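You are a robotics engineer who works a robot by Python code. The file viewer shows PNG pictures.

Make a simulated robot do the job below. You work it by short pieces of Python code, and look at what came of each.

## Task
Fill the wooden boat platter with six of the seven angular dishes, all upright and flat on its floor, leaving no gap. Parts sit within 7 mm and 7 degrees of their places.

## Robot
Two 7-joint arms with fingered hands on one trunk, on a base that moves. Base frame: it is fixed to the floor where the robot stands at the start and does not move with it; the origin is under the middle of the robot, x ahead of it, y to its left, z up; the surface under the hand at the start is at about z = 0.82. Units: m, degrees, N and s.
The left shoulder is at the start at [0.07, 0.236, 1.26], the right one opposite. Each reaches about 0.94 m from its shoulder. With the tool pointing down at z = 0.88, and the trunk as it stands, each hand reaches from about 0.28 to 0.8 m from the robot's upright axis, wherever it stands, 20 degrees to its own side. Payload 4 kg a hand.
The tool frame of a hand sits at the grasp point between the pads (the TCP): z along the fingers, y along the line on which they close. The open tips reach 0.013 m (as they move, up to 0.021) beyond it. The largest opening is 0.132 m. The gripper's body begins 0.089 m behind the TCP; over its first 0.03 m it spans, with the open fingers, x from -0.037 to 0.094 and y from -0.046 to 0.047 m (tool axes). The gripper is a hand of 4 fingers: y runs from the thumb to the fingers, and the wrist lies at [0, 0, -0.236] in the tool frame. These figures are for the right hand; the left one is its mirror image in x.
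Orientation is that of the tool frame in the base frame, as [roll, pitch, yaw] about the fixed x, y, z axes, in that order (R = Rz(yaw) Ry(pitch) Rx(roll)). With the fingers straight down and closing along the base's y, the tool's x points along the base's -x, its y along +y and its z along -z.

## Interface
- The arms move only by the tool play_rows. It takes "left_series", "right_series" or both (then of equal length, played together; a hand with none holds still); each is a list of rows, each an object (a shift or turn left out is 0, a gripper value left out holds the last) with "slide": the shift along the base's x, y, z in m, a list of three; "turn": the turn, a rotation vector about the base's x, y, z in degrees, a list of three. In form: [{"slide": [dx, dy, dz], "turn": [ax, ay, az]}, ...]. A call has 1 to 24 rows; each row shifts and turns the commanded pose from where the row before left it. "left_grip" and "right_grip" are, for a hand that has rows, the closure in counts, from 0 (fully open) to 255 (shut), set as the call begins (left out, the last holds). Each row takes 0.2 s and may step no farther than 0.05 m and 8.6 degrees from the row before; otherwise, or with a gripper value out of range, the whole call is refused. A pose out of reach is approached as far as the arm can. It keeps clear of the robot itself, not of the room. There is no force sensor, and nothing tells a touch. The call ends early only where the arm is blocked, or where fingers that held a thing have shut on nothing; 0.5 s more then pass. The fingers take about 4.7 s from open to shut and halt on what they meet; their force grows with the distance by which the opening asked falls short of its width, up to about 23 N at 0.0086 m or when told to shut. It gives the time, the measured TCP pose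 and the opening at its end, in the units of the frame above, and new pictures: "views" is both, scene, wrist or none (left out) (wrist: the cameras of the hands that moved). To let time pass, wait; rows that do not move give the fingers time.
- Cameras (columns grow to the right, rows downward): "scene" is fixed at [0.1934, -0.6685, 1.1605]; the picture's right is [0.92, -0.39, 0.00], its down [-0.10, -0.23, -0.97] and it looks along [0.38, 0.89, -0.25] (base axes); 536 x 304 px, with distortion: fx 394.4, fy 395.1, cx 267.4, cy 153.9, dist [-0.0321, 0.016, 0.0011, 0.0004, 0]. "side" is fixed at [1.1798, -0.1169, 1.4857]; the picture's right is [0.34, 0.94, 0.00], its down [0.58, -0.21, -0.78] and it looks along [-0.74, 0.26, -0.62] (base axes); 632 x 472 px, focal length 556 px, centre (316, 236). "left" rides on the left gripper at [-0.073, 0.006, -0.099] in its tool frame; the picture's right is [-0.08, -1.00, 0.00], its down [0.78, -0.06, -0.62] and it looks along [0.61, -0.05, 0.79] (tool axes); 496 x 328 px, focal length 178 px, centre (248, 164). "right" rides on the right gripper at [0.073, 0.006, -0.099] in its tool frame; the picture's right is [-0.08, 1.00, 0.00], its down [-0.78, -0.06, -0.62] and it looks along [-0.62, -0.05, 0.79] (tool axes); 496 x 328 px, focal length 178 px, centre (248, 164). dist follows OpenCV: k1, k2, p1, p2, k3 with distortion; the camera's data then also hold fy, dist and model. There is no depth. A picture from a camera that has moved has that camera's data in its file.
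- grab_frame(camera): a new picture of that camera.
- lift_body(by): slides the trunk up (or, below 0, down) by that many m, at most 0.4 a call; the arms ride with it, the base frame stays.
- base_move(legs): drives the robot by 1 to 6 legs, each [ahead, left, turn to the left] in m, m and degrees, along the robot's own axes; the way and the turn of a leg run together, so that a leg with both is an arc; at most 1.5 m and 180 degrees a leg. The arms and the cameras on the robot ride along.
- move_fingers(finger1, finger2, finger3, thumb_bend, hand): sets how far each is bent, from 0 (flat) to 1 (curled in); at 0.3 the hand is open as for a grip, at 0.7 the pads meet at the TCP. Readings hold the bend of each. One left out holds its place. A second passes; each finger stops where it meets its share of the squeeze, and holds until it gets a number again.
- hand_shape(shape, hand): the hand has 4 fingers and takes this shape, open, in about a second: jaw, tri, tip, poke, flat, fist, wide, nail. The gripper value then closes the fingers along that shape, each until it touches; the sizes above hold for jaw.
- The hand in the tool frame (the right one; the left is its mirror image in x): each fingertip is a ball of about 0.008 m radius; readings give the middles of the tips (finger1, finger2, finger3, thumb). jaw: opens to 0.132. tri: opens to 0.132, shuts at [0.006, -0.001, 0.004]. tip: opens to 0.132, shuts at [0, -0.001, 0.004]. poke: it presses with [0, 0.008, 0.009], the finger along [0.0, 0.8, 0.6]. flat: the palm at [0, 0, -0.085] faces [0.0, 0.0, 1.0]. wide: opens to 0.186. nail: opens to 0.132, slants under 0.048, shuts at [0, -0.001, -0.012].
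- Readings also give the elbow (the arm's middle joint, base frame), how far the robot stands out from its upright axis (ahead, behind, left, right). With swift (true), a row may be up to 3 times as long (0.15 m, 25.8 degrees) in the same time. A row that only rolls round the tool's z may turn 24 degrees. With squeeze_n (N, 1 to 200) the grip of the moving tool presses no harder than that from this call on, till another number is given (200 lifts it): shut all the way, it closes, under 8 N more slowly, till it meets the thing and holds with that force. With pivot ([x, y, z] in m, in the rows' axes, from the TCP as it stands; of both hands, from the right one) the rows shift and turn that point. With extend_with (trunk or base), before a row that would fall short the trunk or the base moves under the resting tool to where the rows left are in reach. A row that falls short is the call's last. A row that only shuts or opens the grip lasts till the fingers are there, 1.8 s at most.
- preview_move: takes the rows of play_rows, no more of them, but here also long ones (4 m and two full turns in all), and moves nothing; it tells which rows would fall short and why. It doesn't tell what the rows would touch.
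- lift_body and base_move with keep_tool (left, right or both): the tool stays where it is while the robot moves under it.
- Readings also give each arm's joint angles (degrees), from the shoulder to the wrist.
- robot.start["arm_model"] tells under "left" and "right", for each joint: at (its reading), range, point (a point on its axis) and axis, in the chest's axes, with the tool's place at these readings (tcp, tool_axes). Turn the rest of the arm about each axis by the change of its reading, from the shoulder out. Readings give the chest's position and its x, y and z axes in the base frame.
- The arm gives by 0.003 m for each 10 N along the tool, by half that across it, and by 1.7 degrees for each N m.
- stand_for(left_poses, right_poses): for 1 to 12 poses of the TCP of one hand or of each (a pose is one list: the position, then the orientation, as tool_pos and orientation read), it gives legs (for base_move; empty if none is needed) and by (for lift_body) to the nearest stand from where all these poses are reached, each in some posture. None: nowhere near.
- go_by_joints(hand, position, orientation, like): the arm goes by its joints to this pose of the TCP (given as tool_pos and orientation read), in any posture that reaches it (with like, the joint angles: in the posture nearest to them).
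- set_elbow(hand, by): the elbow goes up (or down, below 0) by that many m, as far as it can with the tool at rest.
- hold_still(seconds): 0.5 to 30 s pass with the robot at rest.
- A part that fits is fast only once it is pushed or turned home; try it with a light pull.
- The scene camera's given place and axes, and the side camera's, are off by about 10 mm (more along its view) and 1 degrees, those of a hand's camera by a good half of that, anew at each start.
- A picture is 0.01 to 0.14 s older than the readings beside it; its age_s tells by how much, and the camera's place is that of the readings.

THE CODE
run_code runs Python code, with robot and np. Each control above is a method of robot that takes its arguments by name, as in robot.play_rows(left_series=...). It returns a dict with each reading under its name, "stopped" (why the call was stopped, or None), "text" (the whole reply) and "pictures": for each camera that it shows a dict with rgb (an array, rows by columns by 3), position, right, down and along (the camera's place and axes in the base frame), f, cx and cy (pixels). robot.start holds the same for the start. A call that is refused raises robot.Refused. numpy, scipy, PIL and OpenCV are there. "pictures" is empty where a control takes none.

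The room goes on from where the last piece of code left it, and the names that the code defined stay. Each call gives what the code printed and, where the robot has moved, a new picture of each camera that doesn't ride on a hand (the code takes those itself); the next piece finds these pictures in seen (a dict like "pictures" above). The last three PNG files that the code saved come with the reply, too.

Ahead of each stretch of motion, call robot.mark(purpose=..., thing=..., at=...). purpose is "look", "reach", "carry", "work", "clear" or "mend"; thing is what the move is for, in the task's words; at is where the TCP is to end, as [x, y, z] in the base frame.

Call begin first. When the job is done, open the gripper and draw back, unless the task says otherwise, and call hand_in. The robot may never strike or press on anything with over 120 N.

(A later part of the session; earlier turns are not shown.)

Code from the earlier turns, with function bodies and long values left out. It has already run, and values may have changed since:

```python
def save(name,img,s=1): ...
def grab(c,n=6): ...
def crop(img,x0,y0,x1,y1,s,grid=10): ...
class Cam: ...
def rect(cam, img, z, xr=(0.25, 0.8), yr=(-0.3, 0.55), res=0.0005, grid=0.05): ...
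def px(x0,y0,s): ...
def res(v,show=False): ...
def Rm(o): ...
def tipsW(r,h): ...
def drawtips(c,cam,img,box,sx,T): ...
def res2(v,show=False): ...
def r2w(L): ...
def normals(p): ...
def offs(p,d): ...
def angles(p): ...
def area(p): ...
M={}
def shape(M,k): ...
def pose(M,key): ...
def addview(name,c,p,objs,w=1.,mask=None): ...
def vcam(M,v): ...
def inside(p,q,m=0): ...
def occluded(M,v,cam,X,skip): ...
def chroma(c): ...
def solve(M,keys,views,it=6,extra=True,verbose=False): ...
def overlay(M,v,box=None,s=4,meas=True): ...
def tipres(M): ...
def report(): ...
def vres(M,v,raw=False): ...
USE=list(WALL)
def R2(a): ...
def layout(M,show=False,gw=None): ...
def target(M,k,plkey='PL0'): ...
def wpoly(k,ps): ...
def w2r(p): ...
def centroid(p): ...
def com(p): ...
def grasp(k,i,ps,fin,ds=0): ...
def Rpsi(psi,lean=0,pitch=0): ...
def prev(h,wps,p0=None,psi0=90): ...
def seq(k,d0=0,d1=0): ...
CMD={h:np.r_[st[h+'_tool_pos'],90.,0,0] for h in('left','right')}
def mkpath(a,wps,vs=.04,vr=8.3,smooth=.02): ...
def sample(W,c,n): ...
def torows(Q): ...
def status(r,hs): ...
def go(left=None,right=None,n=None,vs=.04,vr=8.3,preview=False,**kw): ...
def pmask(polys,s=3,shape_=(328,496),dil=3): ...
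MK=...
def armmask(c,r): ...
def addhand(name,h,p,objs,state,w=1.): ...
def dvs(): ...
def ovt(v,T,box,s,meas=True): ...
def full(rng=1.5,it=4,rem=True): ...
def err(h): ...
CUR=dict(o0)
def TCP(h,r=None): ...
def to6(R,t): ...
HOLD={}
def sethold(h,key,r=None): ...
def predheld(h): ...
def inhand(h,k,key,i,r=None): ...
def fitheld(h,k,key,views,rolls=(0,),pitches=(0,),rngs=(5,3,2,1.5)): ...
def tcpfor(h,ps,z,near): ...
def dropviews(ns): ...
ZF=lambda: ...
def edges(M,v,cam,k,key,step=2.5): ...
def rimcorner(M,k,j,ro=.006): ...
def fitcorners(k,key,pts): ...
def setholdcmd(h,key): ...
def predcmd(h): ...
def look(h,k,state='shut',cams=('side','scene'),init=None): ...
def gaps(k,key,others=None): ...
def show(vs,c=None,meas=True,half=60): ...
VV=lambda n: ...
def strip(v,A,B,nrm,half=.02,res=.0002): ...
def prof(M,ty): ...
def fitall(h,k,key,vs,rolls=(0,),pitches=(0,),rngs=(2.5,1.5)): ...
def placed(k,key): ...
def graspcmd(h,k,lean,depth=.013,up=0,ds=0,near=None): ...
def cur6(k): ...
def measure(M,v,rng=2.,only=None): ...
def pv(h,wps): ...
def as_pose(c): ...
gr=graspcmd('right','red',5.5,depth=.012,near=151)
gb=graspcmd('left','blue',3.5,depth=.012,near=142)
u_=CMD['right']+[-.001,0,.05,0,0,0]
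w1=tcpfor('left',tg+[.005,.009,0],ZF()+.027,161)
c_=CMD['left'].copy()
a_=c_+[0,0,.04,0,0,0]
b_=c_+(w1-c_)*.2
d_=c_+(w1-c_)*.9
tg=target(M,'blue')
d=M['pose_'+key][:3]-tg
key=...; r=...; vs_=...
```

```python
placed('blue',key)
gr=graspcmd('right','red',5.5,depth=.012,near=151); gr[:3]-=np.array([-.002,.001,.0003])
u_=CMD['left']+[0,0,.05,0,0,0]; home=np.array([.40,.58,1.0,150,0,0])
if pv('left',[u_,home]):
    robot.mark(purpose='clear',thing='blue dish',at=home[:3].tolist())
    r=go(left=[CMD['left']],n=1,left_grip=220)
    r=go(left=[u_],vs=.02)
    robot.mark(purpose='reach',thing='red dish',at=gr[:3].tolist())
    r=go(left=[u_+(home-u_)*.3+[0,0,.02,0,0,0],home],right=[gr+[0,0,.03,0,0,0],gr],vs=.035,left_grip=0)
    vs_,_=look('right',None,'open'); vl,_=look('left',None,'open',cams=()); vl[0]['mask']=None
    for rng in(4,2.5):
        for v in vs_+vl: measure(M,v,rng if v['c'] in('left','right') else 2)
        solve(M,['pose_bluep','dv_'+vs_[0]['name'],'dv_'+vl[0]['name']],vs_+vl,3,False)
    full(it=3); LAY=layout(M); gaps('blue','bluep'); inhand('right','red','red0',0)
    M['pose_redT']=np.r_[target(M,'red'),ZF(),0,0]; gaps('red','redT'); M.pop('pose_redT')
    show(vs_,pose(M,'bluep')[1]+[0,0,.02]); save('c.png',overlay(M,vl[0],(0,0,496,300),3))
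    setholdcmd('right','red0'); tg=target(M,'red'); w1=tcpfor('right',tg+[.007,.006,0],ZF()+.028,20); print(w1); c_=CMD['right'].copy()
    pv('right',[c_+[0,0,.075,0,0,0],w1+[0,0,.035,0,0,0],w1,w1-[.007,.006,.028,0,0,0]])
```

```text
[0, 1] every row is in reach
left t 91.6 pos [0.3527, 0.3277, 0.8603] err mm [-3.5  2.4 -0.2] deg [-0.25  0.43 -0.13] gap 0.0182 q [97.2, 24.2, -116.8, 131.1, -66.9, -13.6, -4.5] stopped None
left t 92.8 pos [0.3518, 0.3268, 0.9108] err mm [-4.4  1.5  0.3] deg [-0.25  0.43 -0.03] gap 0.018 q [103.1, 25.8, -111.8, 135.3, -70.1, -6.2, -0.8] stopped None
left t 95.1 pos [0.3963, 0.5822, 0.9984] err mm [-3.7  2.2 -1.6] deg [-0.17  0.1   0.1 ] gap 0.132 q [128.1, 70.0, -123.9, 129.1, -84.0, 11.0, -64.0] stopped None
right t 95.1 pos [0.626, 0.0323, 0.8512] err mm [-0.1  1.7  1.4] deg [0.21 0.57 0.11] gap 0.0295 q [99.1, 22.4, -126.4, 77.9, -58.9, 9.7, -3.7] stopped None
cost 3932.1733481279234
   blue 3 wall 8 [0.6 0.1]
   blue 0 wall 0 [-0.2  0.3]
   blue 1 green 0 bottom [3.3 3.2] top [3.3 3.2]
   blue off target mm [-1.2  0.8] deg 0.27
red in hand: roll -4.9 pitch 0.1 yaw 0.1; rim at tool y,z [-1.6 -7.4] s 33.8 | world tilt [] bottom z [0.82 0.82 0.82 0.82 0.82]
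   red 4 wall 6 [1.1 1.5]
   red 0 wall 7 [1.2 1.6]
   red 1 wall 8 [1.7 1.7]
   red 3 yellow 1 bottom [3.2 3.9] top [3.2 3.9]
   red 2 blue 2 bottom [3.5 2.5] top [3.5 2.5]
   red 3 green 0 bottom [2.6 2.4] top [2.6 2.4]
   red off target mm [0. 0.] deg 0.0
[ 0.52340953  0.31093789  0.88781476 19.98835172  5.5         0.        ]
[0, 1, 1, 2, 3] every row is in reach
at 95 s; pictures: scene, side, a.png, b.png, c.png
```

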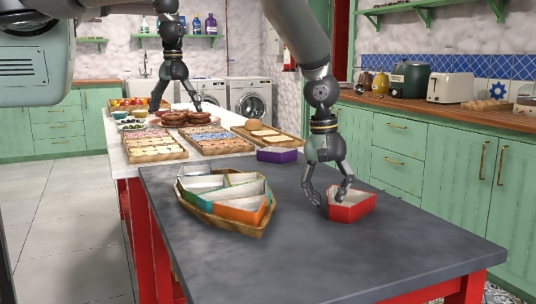

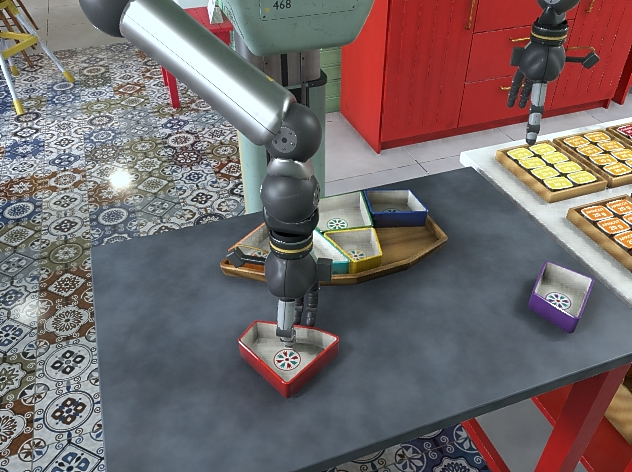

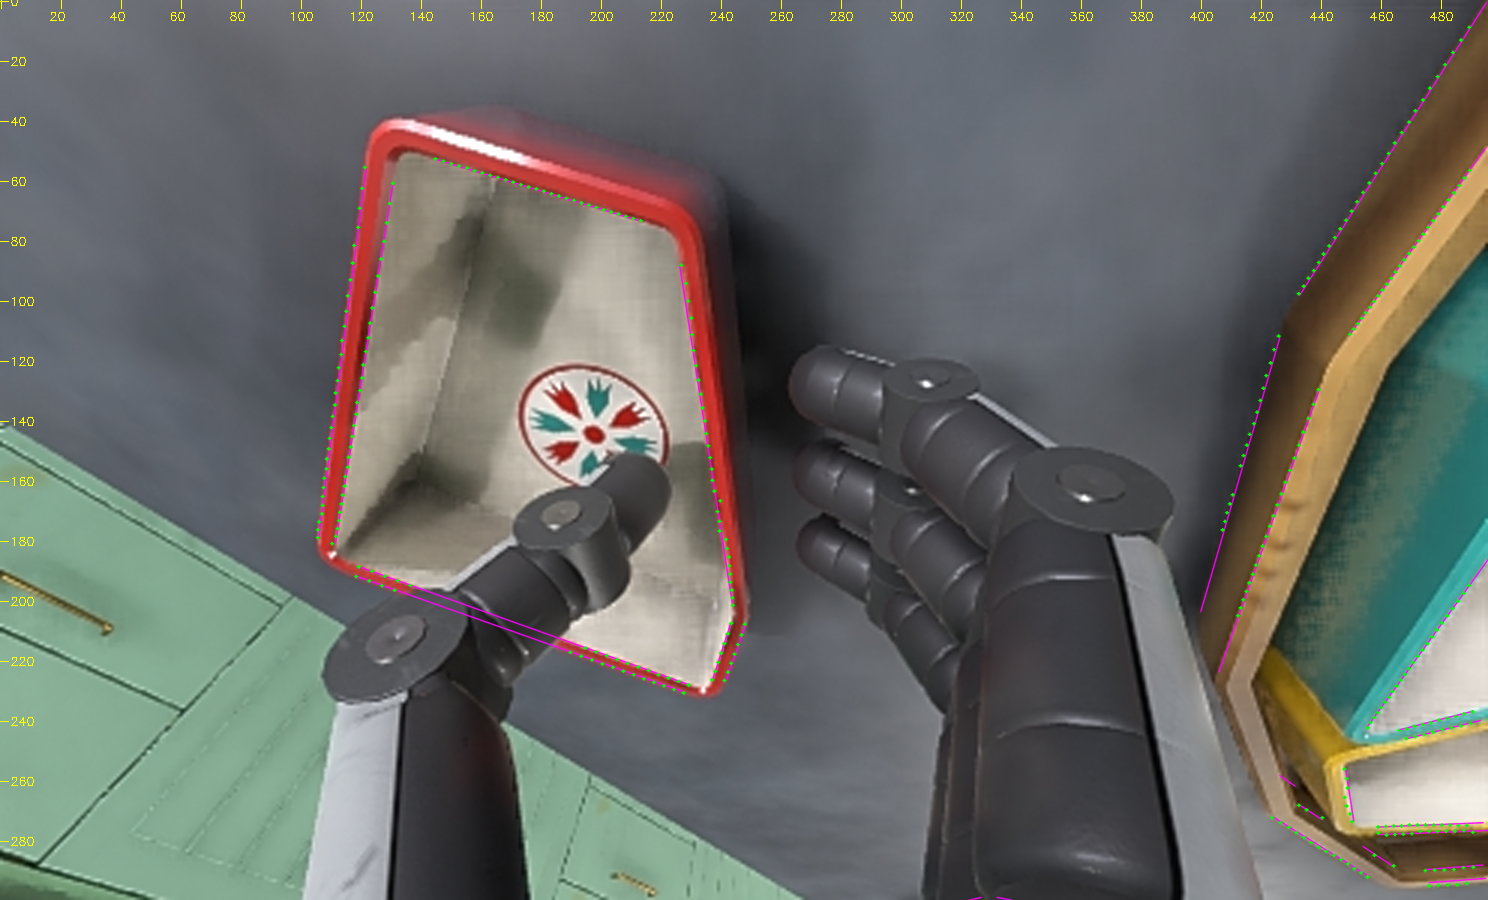

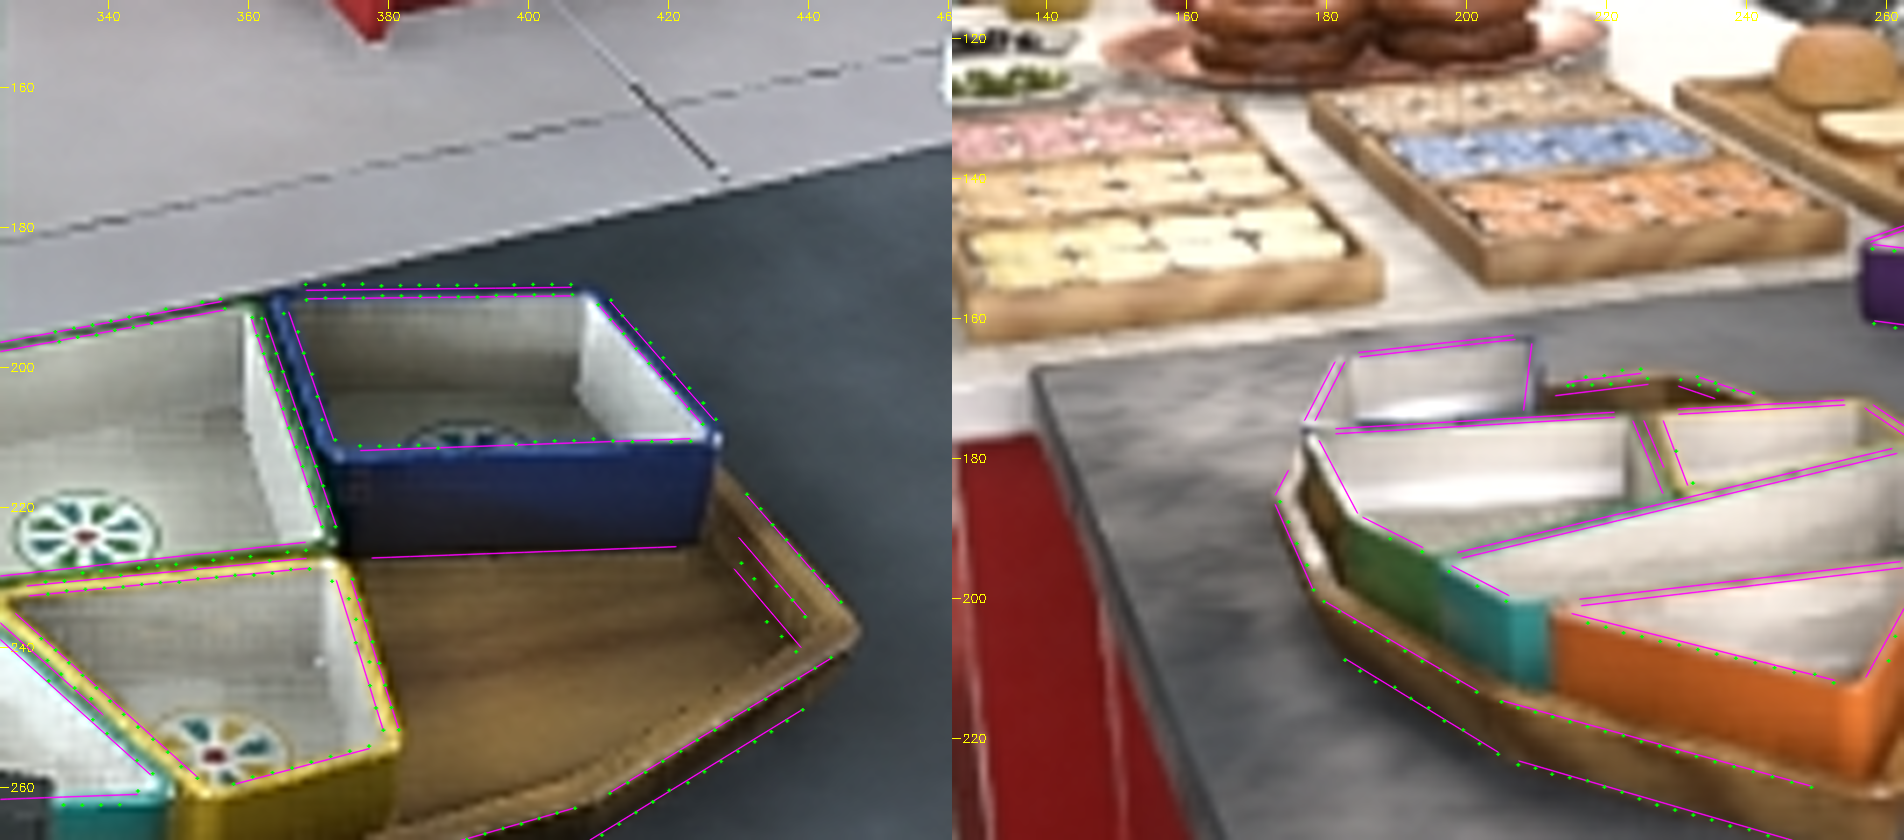

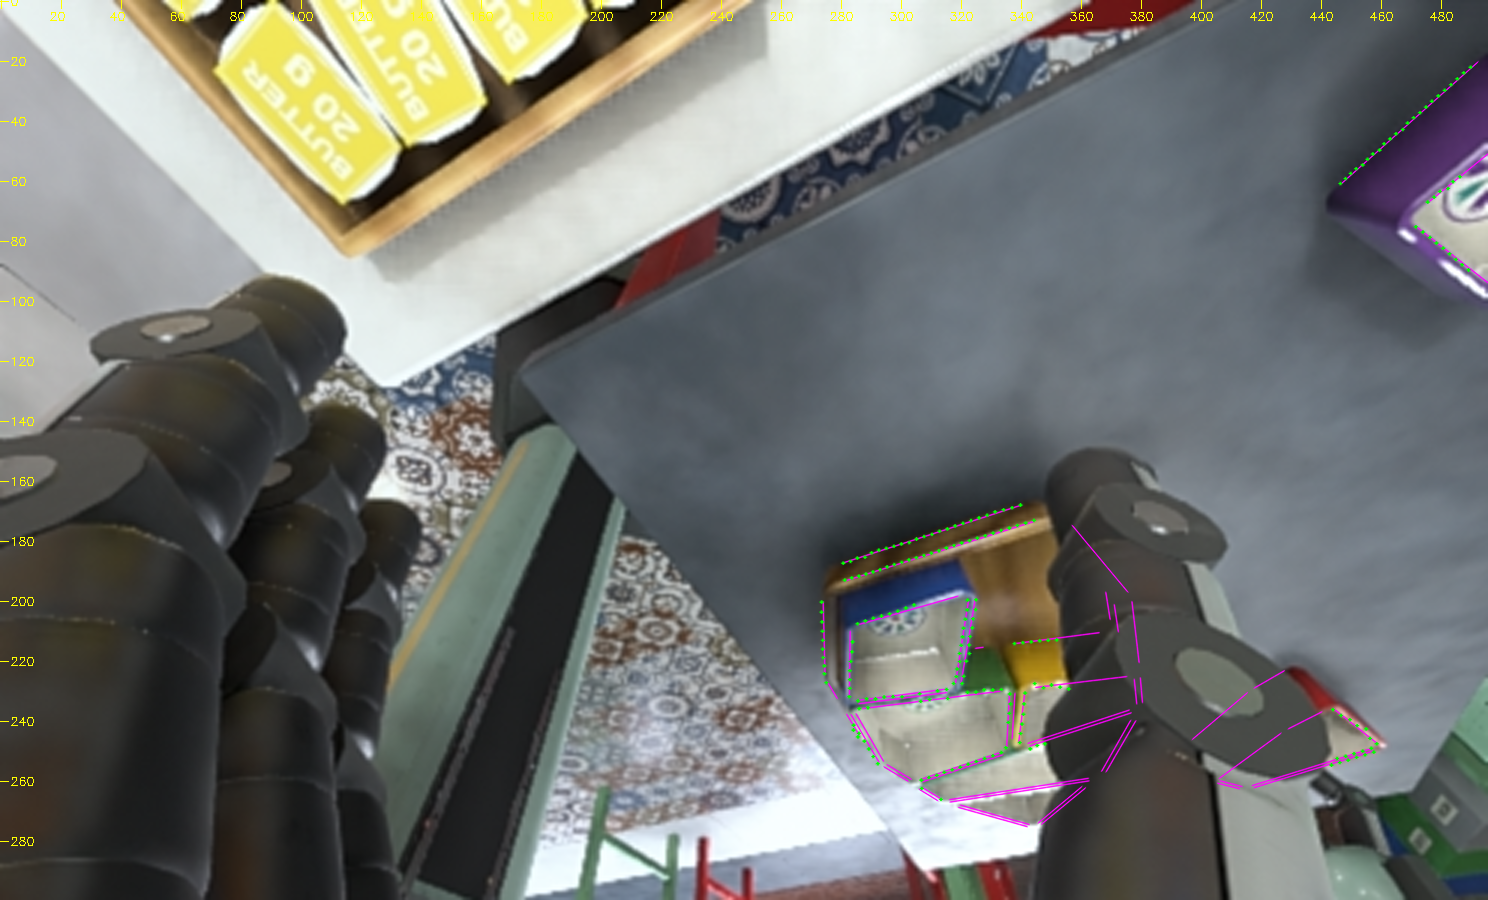

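```python
r=go(right=[CMD['right']],n=1,right_grip=255); print(r['right_fingertips'])
setholdcmd('right','red0'); HOLD['right'][1][1]-=.001; tg=target(M,'red')
w1=tcpfor('right',tg+[.006,.005,0],ZF()+.05,20); c_=CMD['right'].copy()
a_=c_+[0,0,.04,0,0,0]; b_=c_+(w1-c_)*.15; b_[2]=.922; d_=c_+(w1-c_)*.92; d_[2]=.922
robot.mark(purpose='carry',thing='red dish',at=tcpfor('right',tg,ZF(),20)[:3].tolist())
r=go(right=[a_,b_,d_,w1],vs=.02,vr=7.5); print(r['right_fingertips'])
vs_,key=look('right','red'); fitall('right','red',key,vs_,rolls=(-3,0,2),pitches=(-2,0,2),rngs=(6,4,2.5,1.5))
show(vs_,pose(M,key)[1]+[0,0,.02])
```

```text
right t 97.3 pos [0.6265, 0.0325, 0.8507] err mm [0.4 1.9 0.9] deg [0.17 0.71 0.11] gap 0.0028 q [99.1, 22.3, -126.4, 77.6, -58.9, 9.9, -3.8] stopped None
[[0.0234, 0.0072, 0.0037], [0.0005, 0.0071, 0.0041], [-0.0219, 0.0068, 0.0046], [0.0001, -0.01, 0.0027]]
right t 102.0 pos [0.5229, 0.3118, 0.9124] err mm [-0.4  1.5  2.7] deg [ 0.01 -0.32  0.31] gap 0.0023 q [99.1, -8.9, -112.5, 67.9, -73.8, 21.3, 146.7] stopped None
[[0.0234, 0.0072, 0.0037], [0.0005, 0.0071, 0.0041], [-0.0225, 0.0072, 0.0039], [-0.0001, -0.0099, 0.0028]]
score 155.9587107423854
red in hand: roll -6.5 pitch 0.6 yaw -0.4; rim at tool y,z [-2. -7.] s 34.0 | world tilt [-0.2 -1.4] bottom z [0.8813 0.8802 0.8791 0.8786 0.8815]
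   red 4 wall 6 [-6.1 -5.1]
   red 0 wall 7 [-7.3 -5.6]
   red 1 wall 8 [-5.5 -4.9]
   red 3 yellow 1 bottom [11. 13.] top [11.  12.9]
   red 2 blue 2 bottom [6.5 7.1] top [5.6 6.1]
   red 3 green 0 bottom [10.  10.3] top [ 9.9 10.2]
   red off target mm [6.  7.1] deg 0.8
at 102 s; pictures: scene, side, a.png, b.png
```

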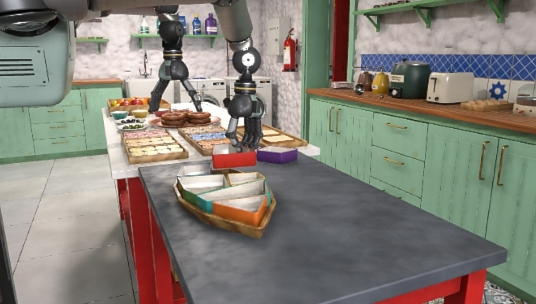

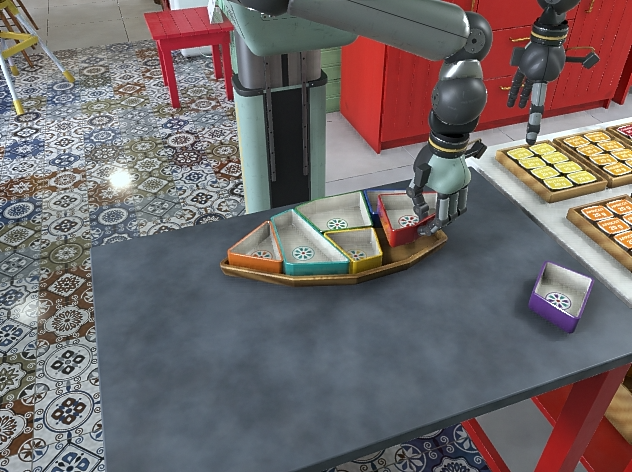

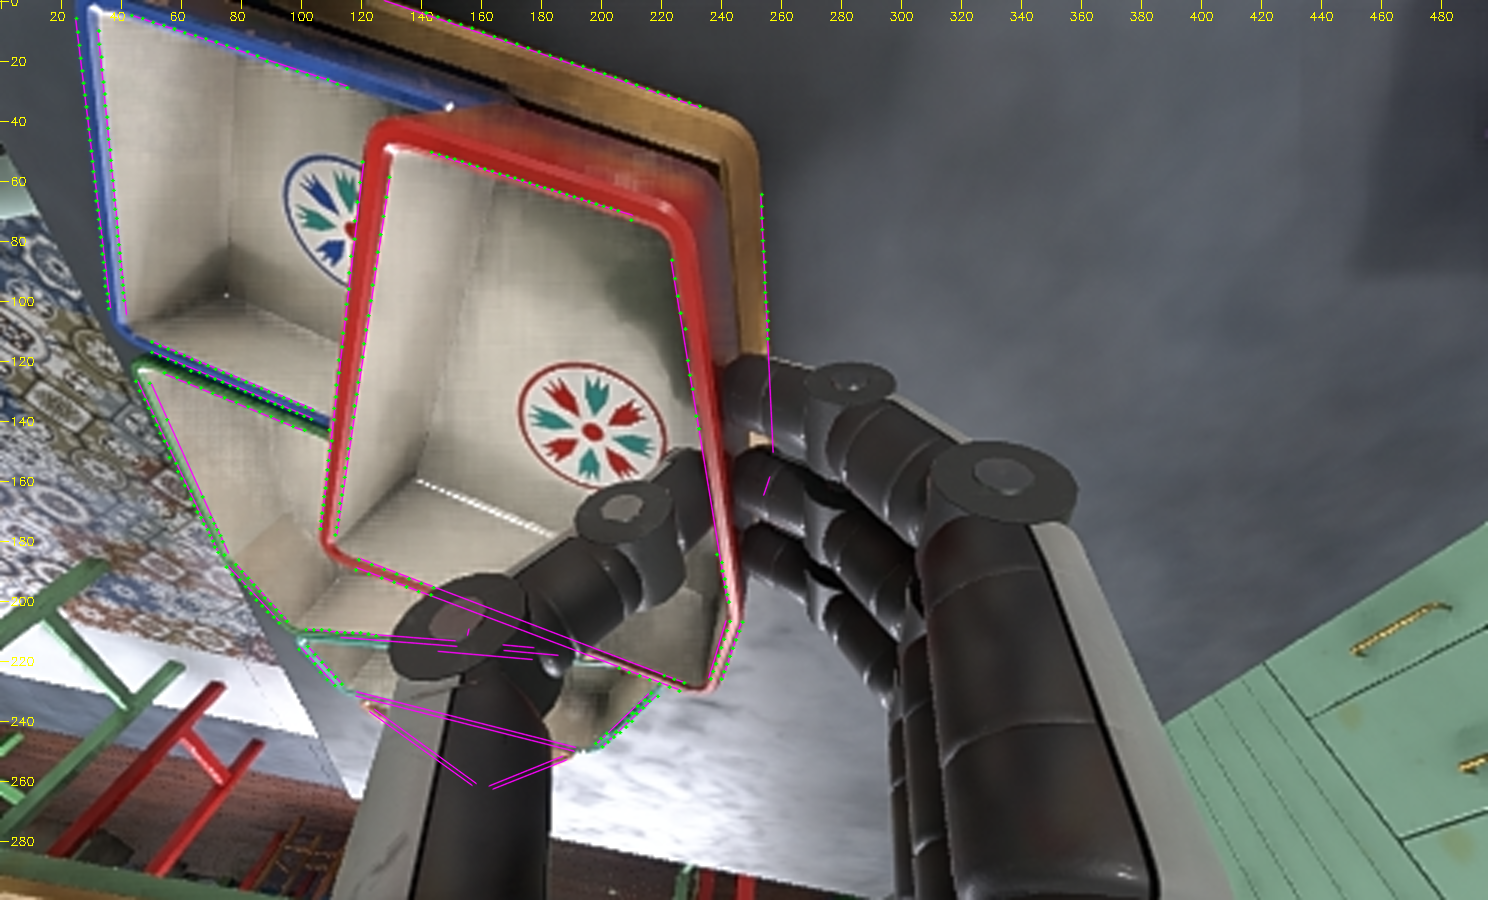

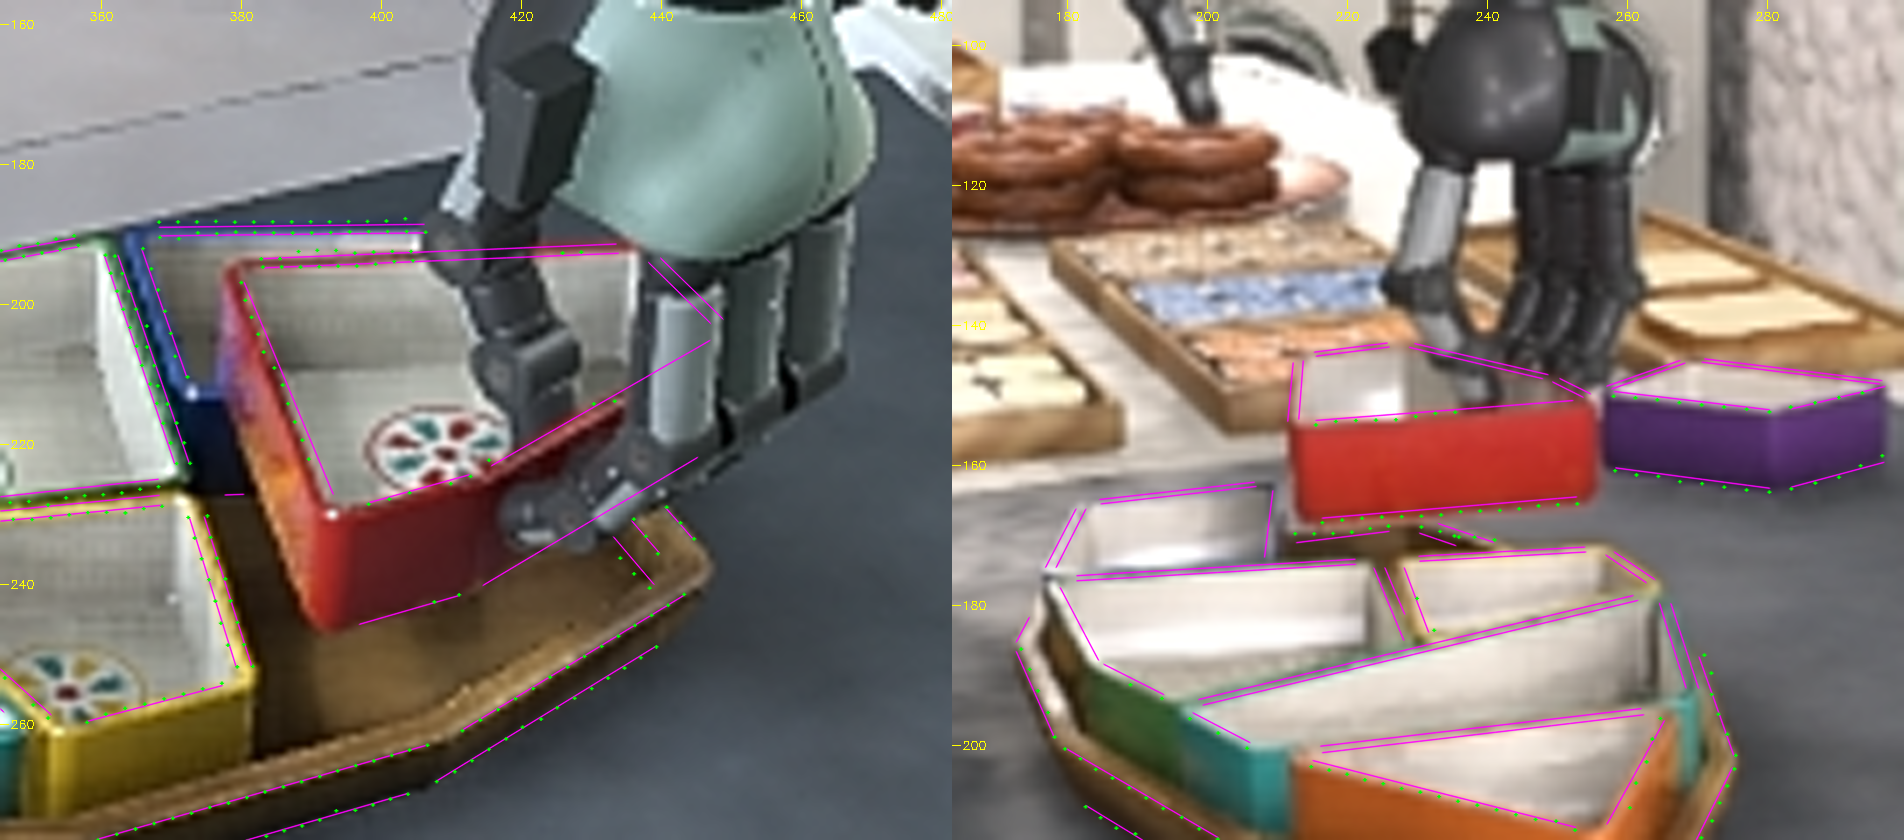

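```python
setholdcmd('right',key); tg=target(M,'red')+[-.0007,-.0006,0]
r=go(right=[tcpfor('right',tg+[.005,.005,0],ZF()+.033,20),tcpfor('right',tg,ZF()+.018,20)],vs=.006,vr=2.5)
vs_,key=look('right','red'); fitall('right','red',key,vs_,rngs=(4,2.5,1.5))
d=M['pose_'+key][:3]-tg
if abs(d[0])<.0025 and abs(d[1])<.0025:
    setholdcmd('right',key)
    r=go(right=[tcpfor('right',tg,ZF()+.013,20),tcpfor('right',tg,ZF(),20)],vs=.005,vr=2.5)
    vs_,key=look('right','red'); fitall('right','red',key,vs_,rngs=(4,2.5,1.5))
show(vs_,pose(M,key)[1]+[0,0,.02])
```

```text
right t 103.6 pos [0.5164, 0.3042, 0.8766] err mm [-1.1  2.1 -0.3] deg [ 0.07 -0.05  0.22] gap 0.0022 q [95.3, -8.0, -113.6, 67.2, -72.4, 19.9, 146.5] stopped None
score 147.63869673211374
red in hand: roll -6.3 pitch 0.6 yaw -0.2; rim at tool y,z [-1.5 -8.9] s 35.5 | world tilt [-0.1  0.4] bottom z [0.8468 0.847  0.8473 0.8477 0.8468]
   red 4 wall 6 [2.1 2.2]
   red 0 wall 7 [2.3 2.2]
   red 1 wall 8 [2.9 2.6]
   red 3 yellow 1 bottom [2.  2.4] top [2.1 2.5]
   red 2 blue 2 bottom [3.5 2. ] top [3.8 2.2]
   red 3 green 0 bottom [1.7 1.3] top [1.8 1.4]
   red off target mm [-0.6 -1.1] deg -0.28
right t 105.2 pos [0.5176, 0.3051, 0.861] err mm [0.5 2.4 1. ] deg [-0.14 -0.1  -0.07] gap 0.0018 q [93.6, -8.7, -114.4, 66.1, -71.3, 18.4, 146.4] stopped None
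score 137.49179835917354
red in hand: roll -7.0 pitch 1.4 yaw -0.1; rim at tool y,z [-2.8 -9.1] s 34.7 | world tilt [-0.7 -1. ] bottom z [0.8323 0.8307 0.8299 0.8306 0.8329]
   red 4 wall 6 [1.3 1.5]
   red 0 wall 7 [1.3 1.3]
   red 1 wall 8 [2.1 1.8]
   red 3 yellow 1 bottom [3.  3.4] top [3.3 3.7]
   red 2 blue 2 bottom [3.9 2.4] top [3.2 1.7]
   red 3 green 0 bottom [2.6 2.3] top [2.9 2.6]
   red off target mm [ 0.1 -0.3] deg -0.26
at 105 s; pictures: scene, side, a.png, b.png
```

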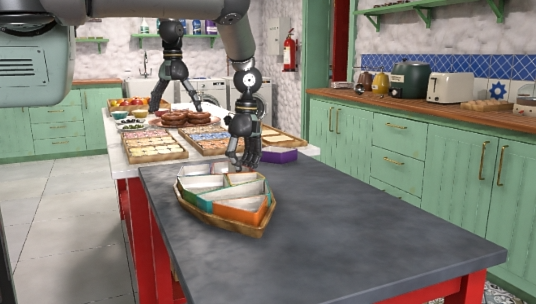

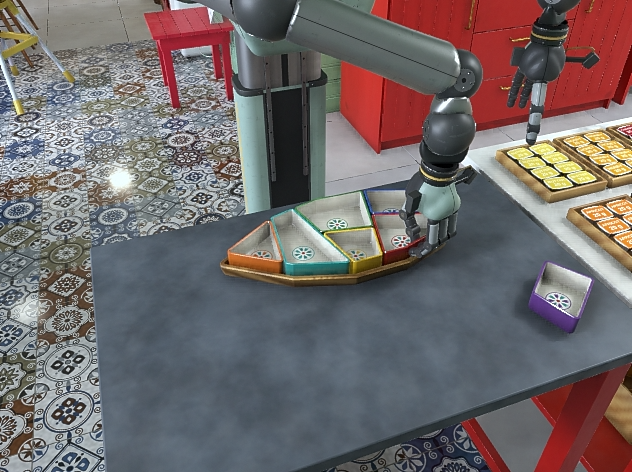

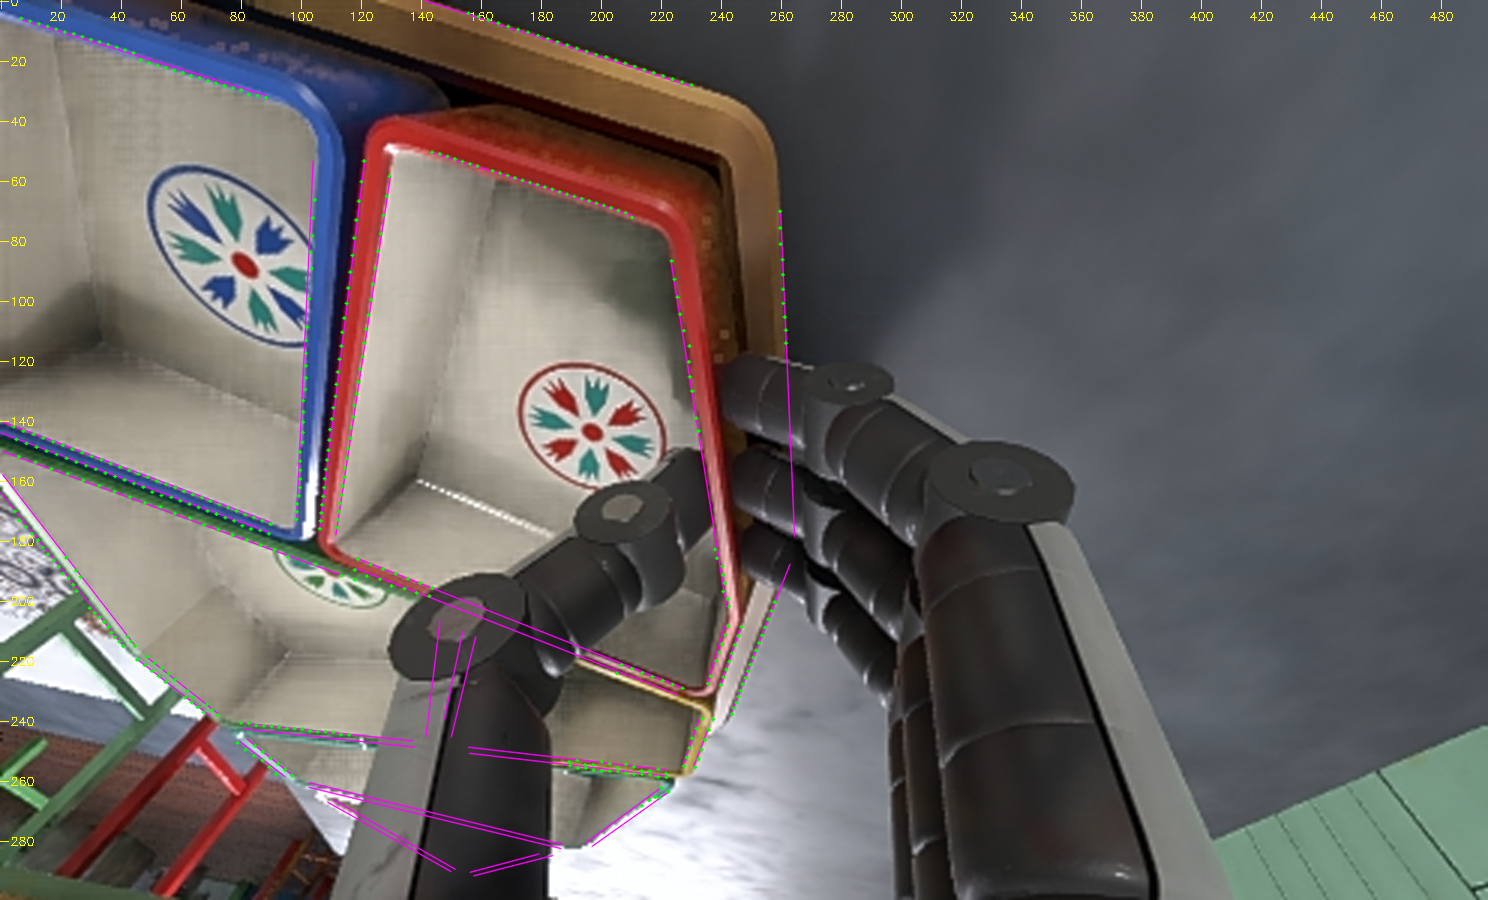

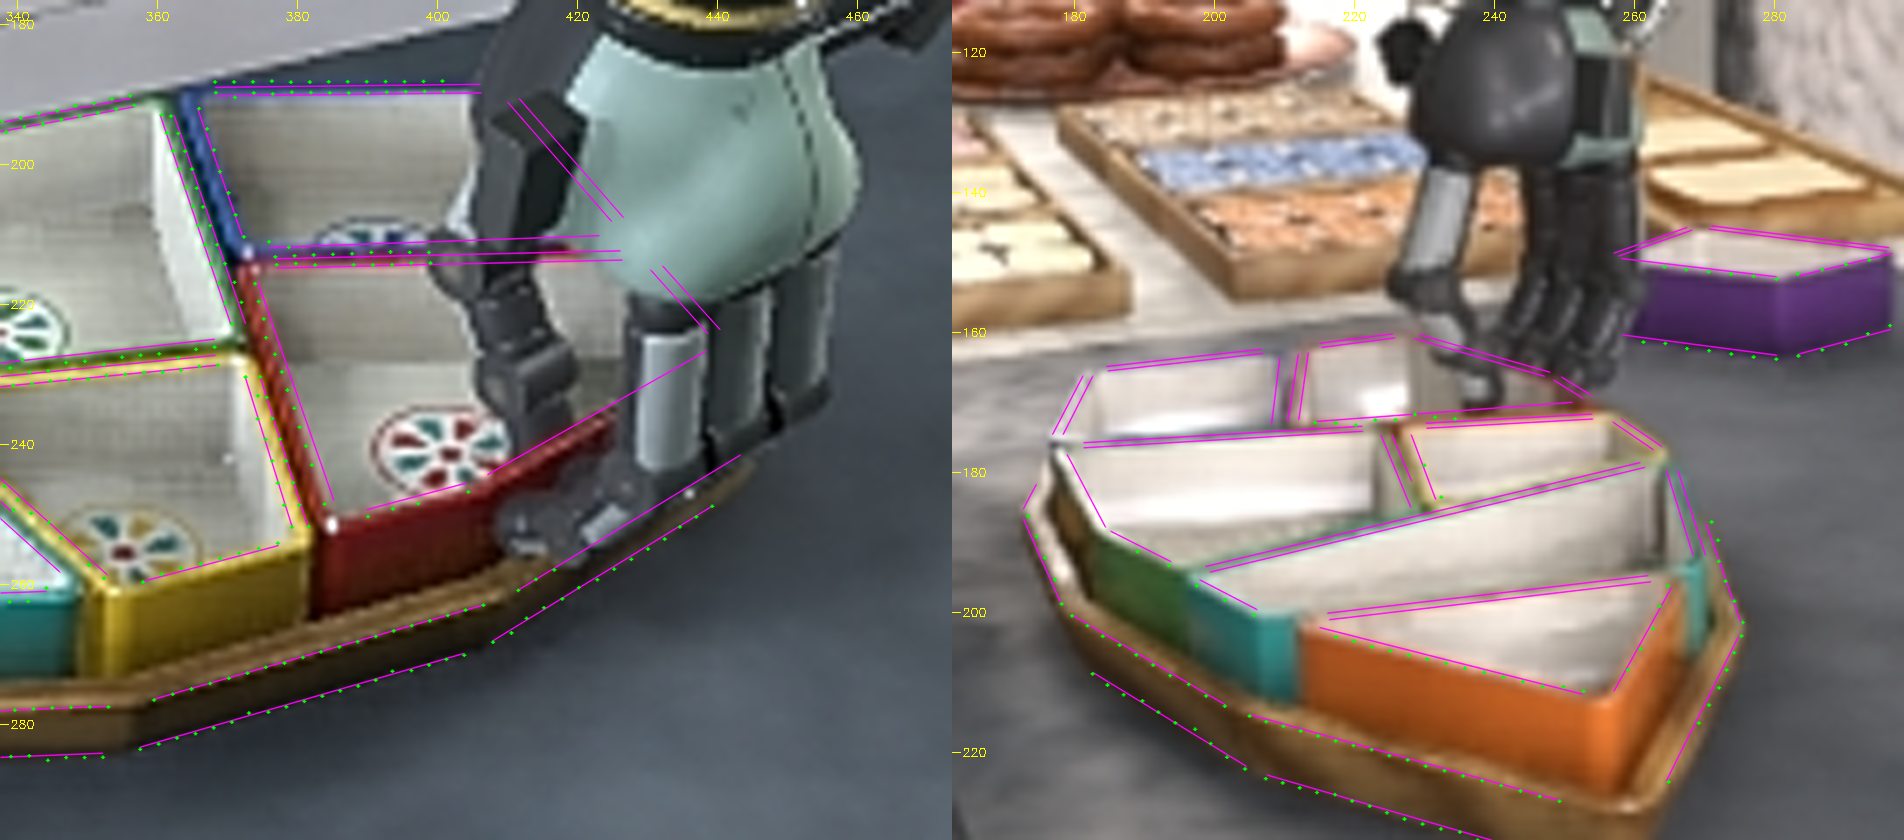

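```python
placed('red',key)
u_=CMD['right']+[0,0,.05,0,0,0]; home=np.array([.48,-.05,1.03,90,0,0])
if pv('right',[u_,u_+(home-u_)*.3+[0,0,.02,0,0,0],home]):
    robot.mark(purpose='clear',thing='red dish',at=home[:3].tolist())
    r=go(right=[CMD['right']],n=1,right_grip=220)
    r=go(right=[u_],vs=.02)
    va,_=look('right',None,'open',cams=()); va[0]['mask']=MK['right','open']|MK['right','shut']
    r=go(right=[u_+(home-u_)*.3+[0,0,.02,0,0,0],home],vs=.038,right_grip=0)
    vs_,_=look('right',None,'open'); vs_[0]['mask']=None; vl,_=look('left',None,'open',cams=()); vl[0]['mask']=None
    VF=va+vs_+vl
    for k in USE: M['pose_'+k+'F']=cur6(k)
    for k in('PL','purple'): M['pose_'+k+'F']=M['pose_'+k+'0'].copy()
    for v in VF: v['objs']={k:k+'F' for k in CUR}
    dk=['dv_'+v['name'] for v in VF if v['c'] in('left','right')]
    for v in VF: measure(M,v,3)
    solve(M,dk,VF,3,False)
    for rng in(2,1.5):
        for v in VF: measure(M,v,rng)
        solve(M,['pose_'+k+'F' for k in CUR]+dk,VF,3,False)
    for k in USE:
        p=M['pose_'+k+'F']; d=p[:3]-target(M,k,'PLF'); print(k,'off mm',(d[:2]*1000).round(1),'deg',round((np.degrees(d[2])+180)%360-180,1),'height over floor mm',round((p[3]-ZF())*1000,1),'tilt',np.degrees(p[4:]).round(1))
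    for k in('PL','purple'): d=M['pose_'+k+'F']-M['pose_'+k+'0']; print(k,'moved mm',(d[:2]*1000).round(1),'deg',np.degrees(d[2]).round(2))
    save('a.png',crop(vs_[1]['p']['rgb'],205,170,465,300,7,0)); save('b.png',crop(vs_[2]['p']['rgb'],160,140,310,250,8,0)); save('c.png',va[0]['p']['rgb'],3)
```

```text
[0, 1, 2] every row is in reach
right t 106.6 pos [0.5174, 0.3055, 0.8613] err mm [0.3 2.8 1.3] deg [ 0.24 -0.28 -0.07] gap 0.0196 q [93.6, -8.2, -114.2, 66.7, -71.0, 18.1, 146.6] stopped None
right t 107.9 pos [0.516, 0.3035, 0.9115] err mm [-1.1  0.8  1.5] deg [ 0.24 -0.28 -0.07] gap 0.0197 q [99.2, -6.7, -111.6, 70.8, -73.8, 21.3, 148.2] stopped None
right t 110.7 pos [0.4803, -0.0491, 1.0313] err mm [0.3 0.9 1.3] deg [0.4 0.1 0.1] gap 0.132 q [130.5, 48.2, -128.6, 115.4, -72.6, 20.6, 61.5] stopped None
orange off mm [-0.2  0.5] deg -0.2 height over floor mm -0.2 tilt [1.7 0.2]
teal off mm [ 0.5 -0.8] deg 0.2 height over floor mm -0.4 tilt [0.  0.9]
green off mm [ 0.6 -1.6] deg 0.6 height over floor mm 0.0 tilt [-0.3 -0.5]
yellow off mm [ 1.5 -2.5] deg -1.0 height over floor mm 0.5 tilt [-0.1 -0.3]
red off mm [ 0.  -0.4] deg -0.5 height over floor mm 0.7 tilt [0.2 0.6]
blue off mm [-0.6  0.7] deg 0.2 height over floor mm -0.2 tilt [-0.5 -0. ]
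PL moved mm [-0.4  0. ] deg 0.06
purple moved mm [ 0.  -0.1] deg 0.02
at 111 s; pictures: scene, side, a.png, b.png, c.png
```

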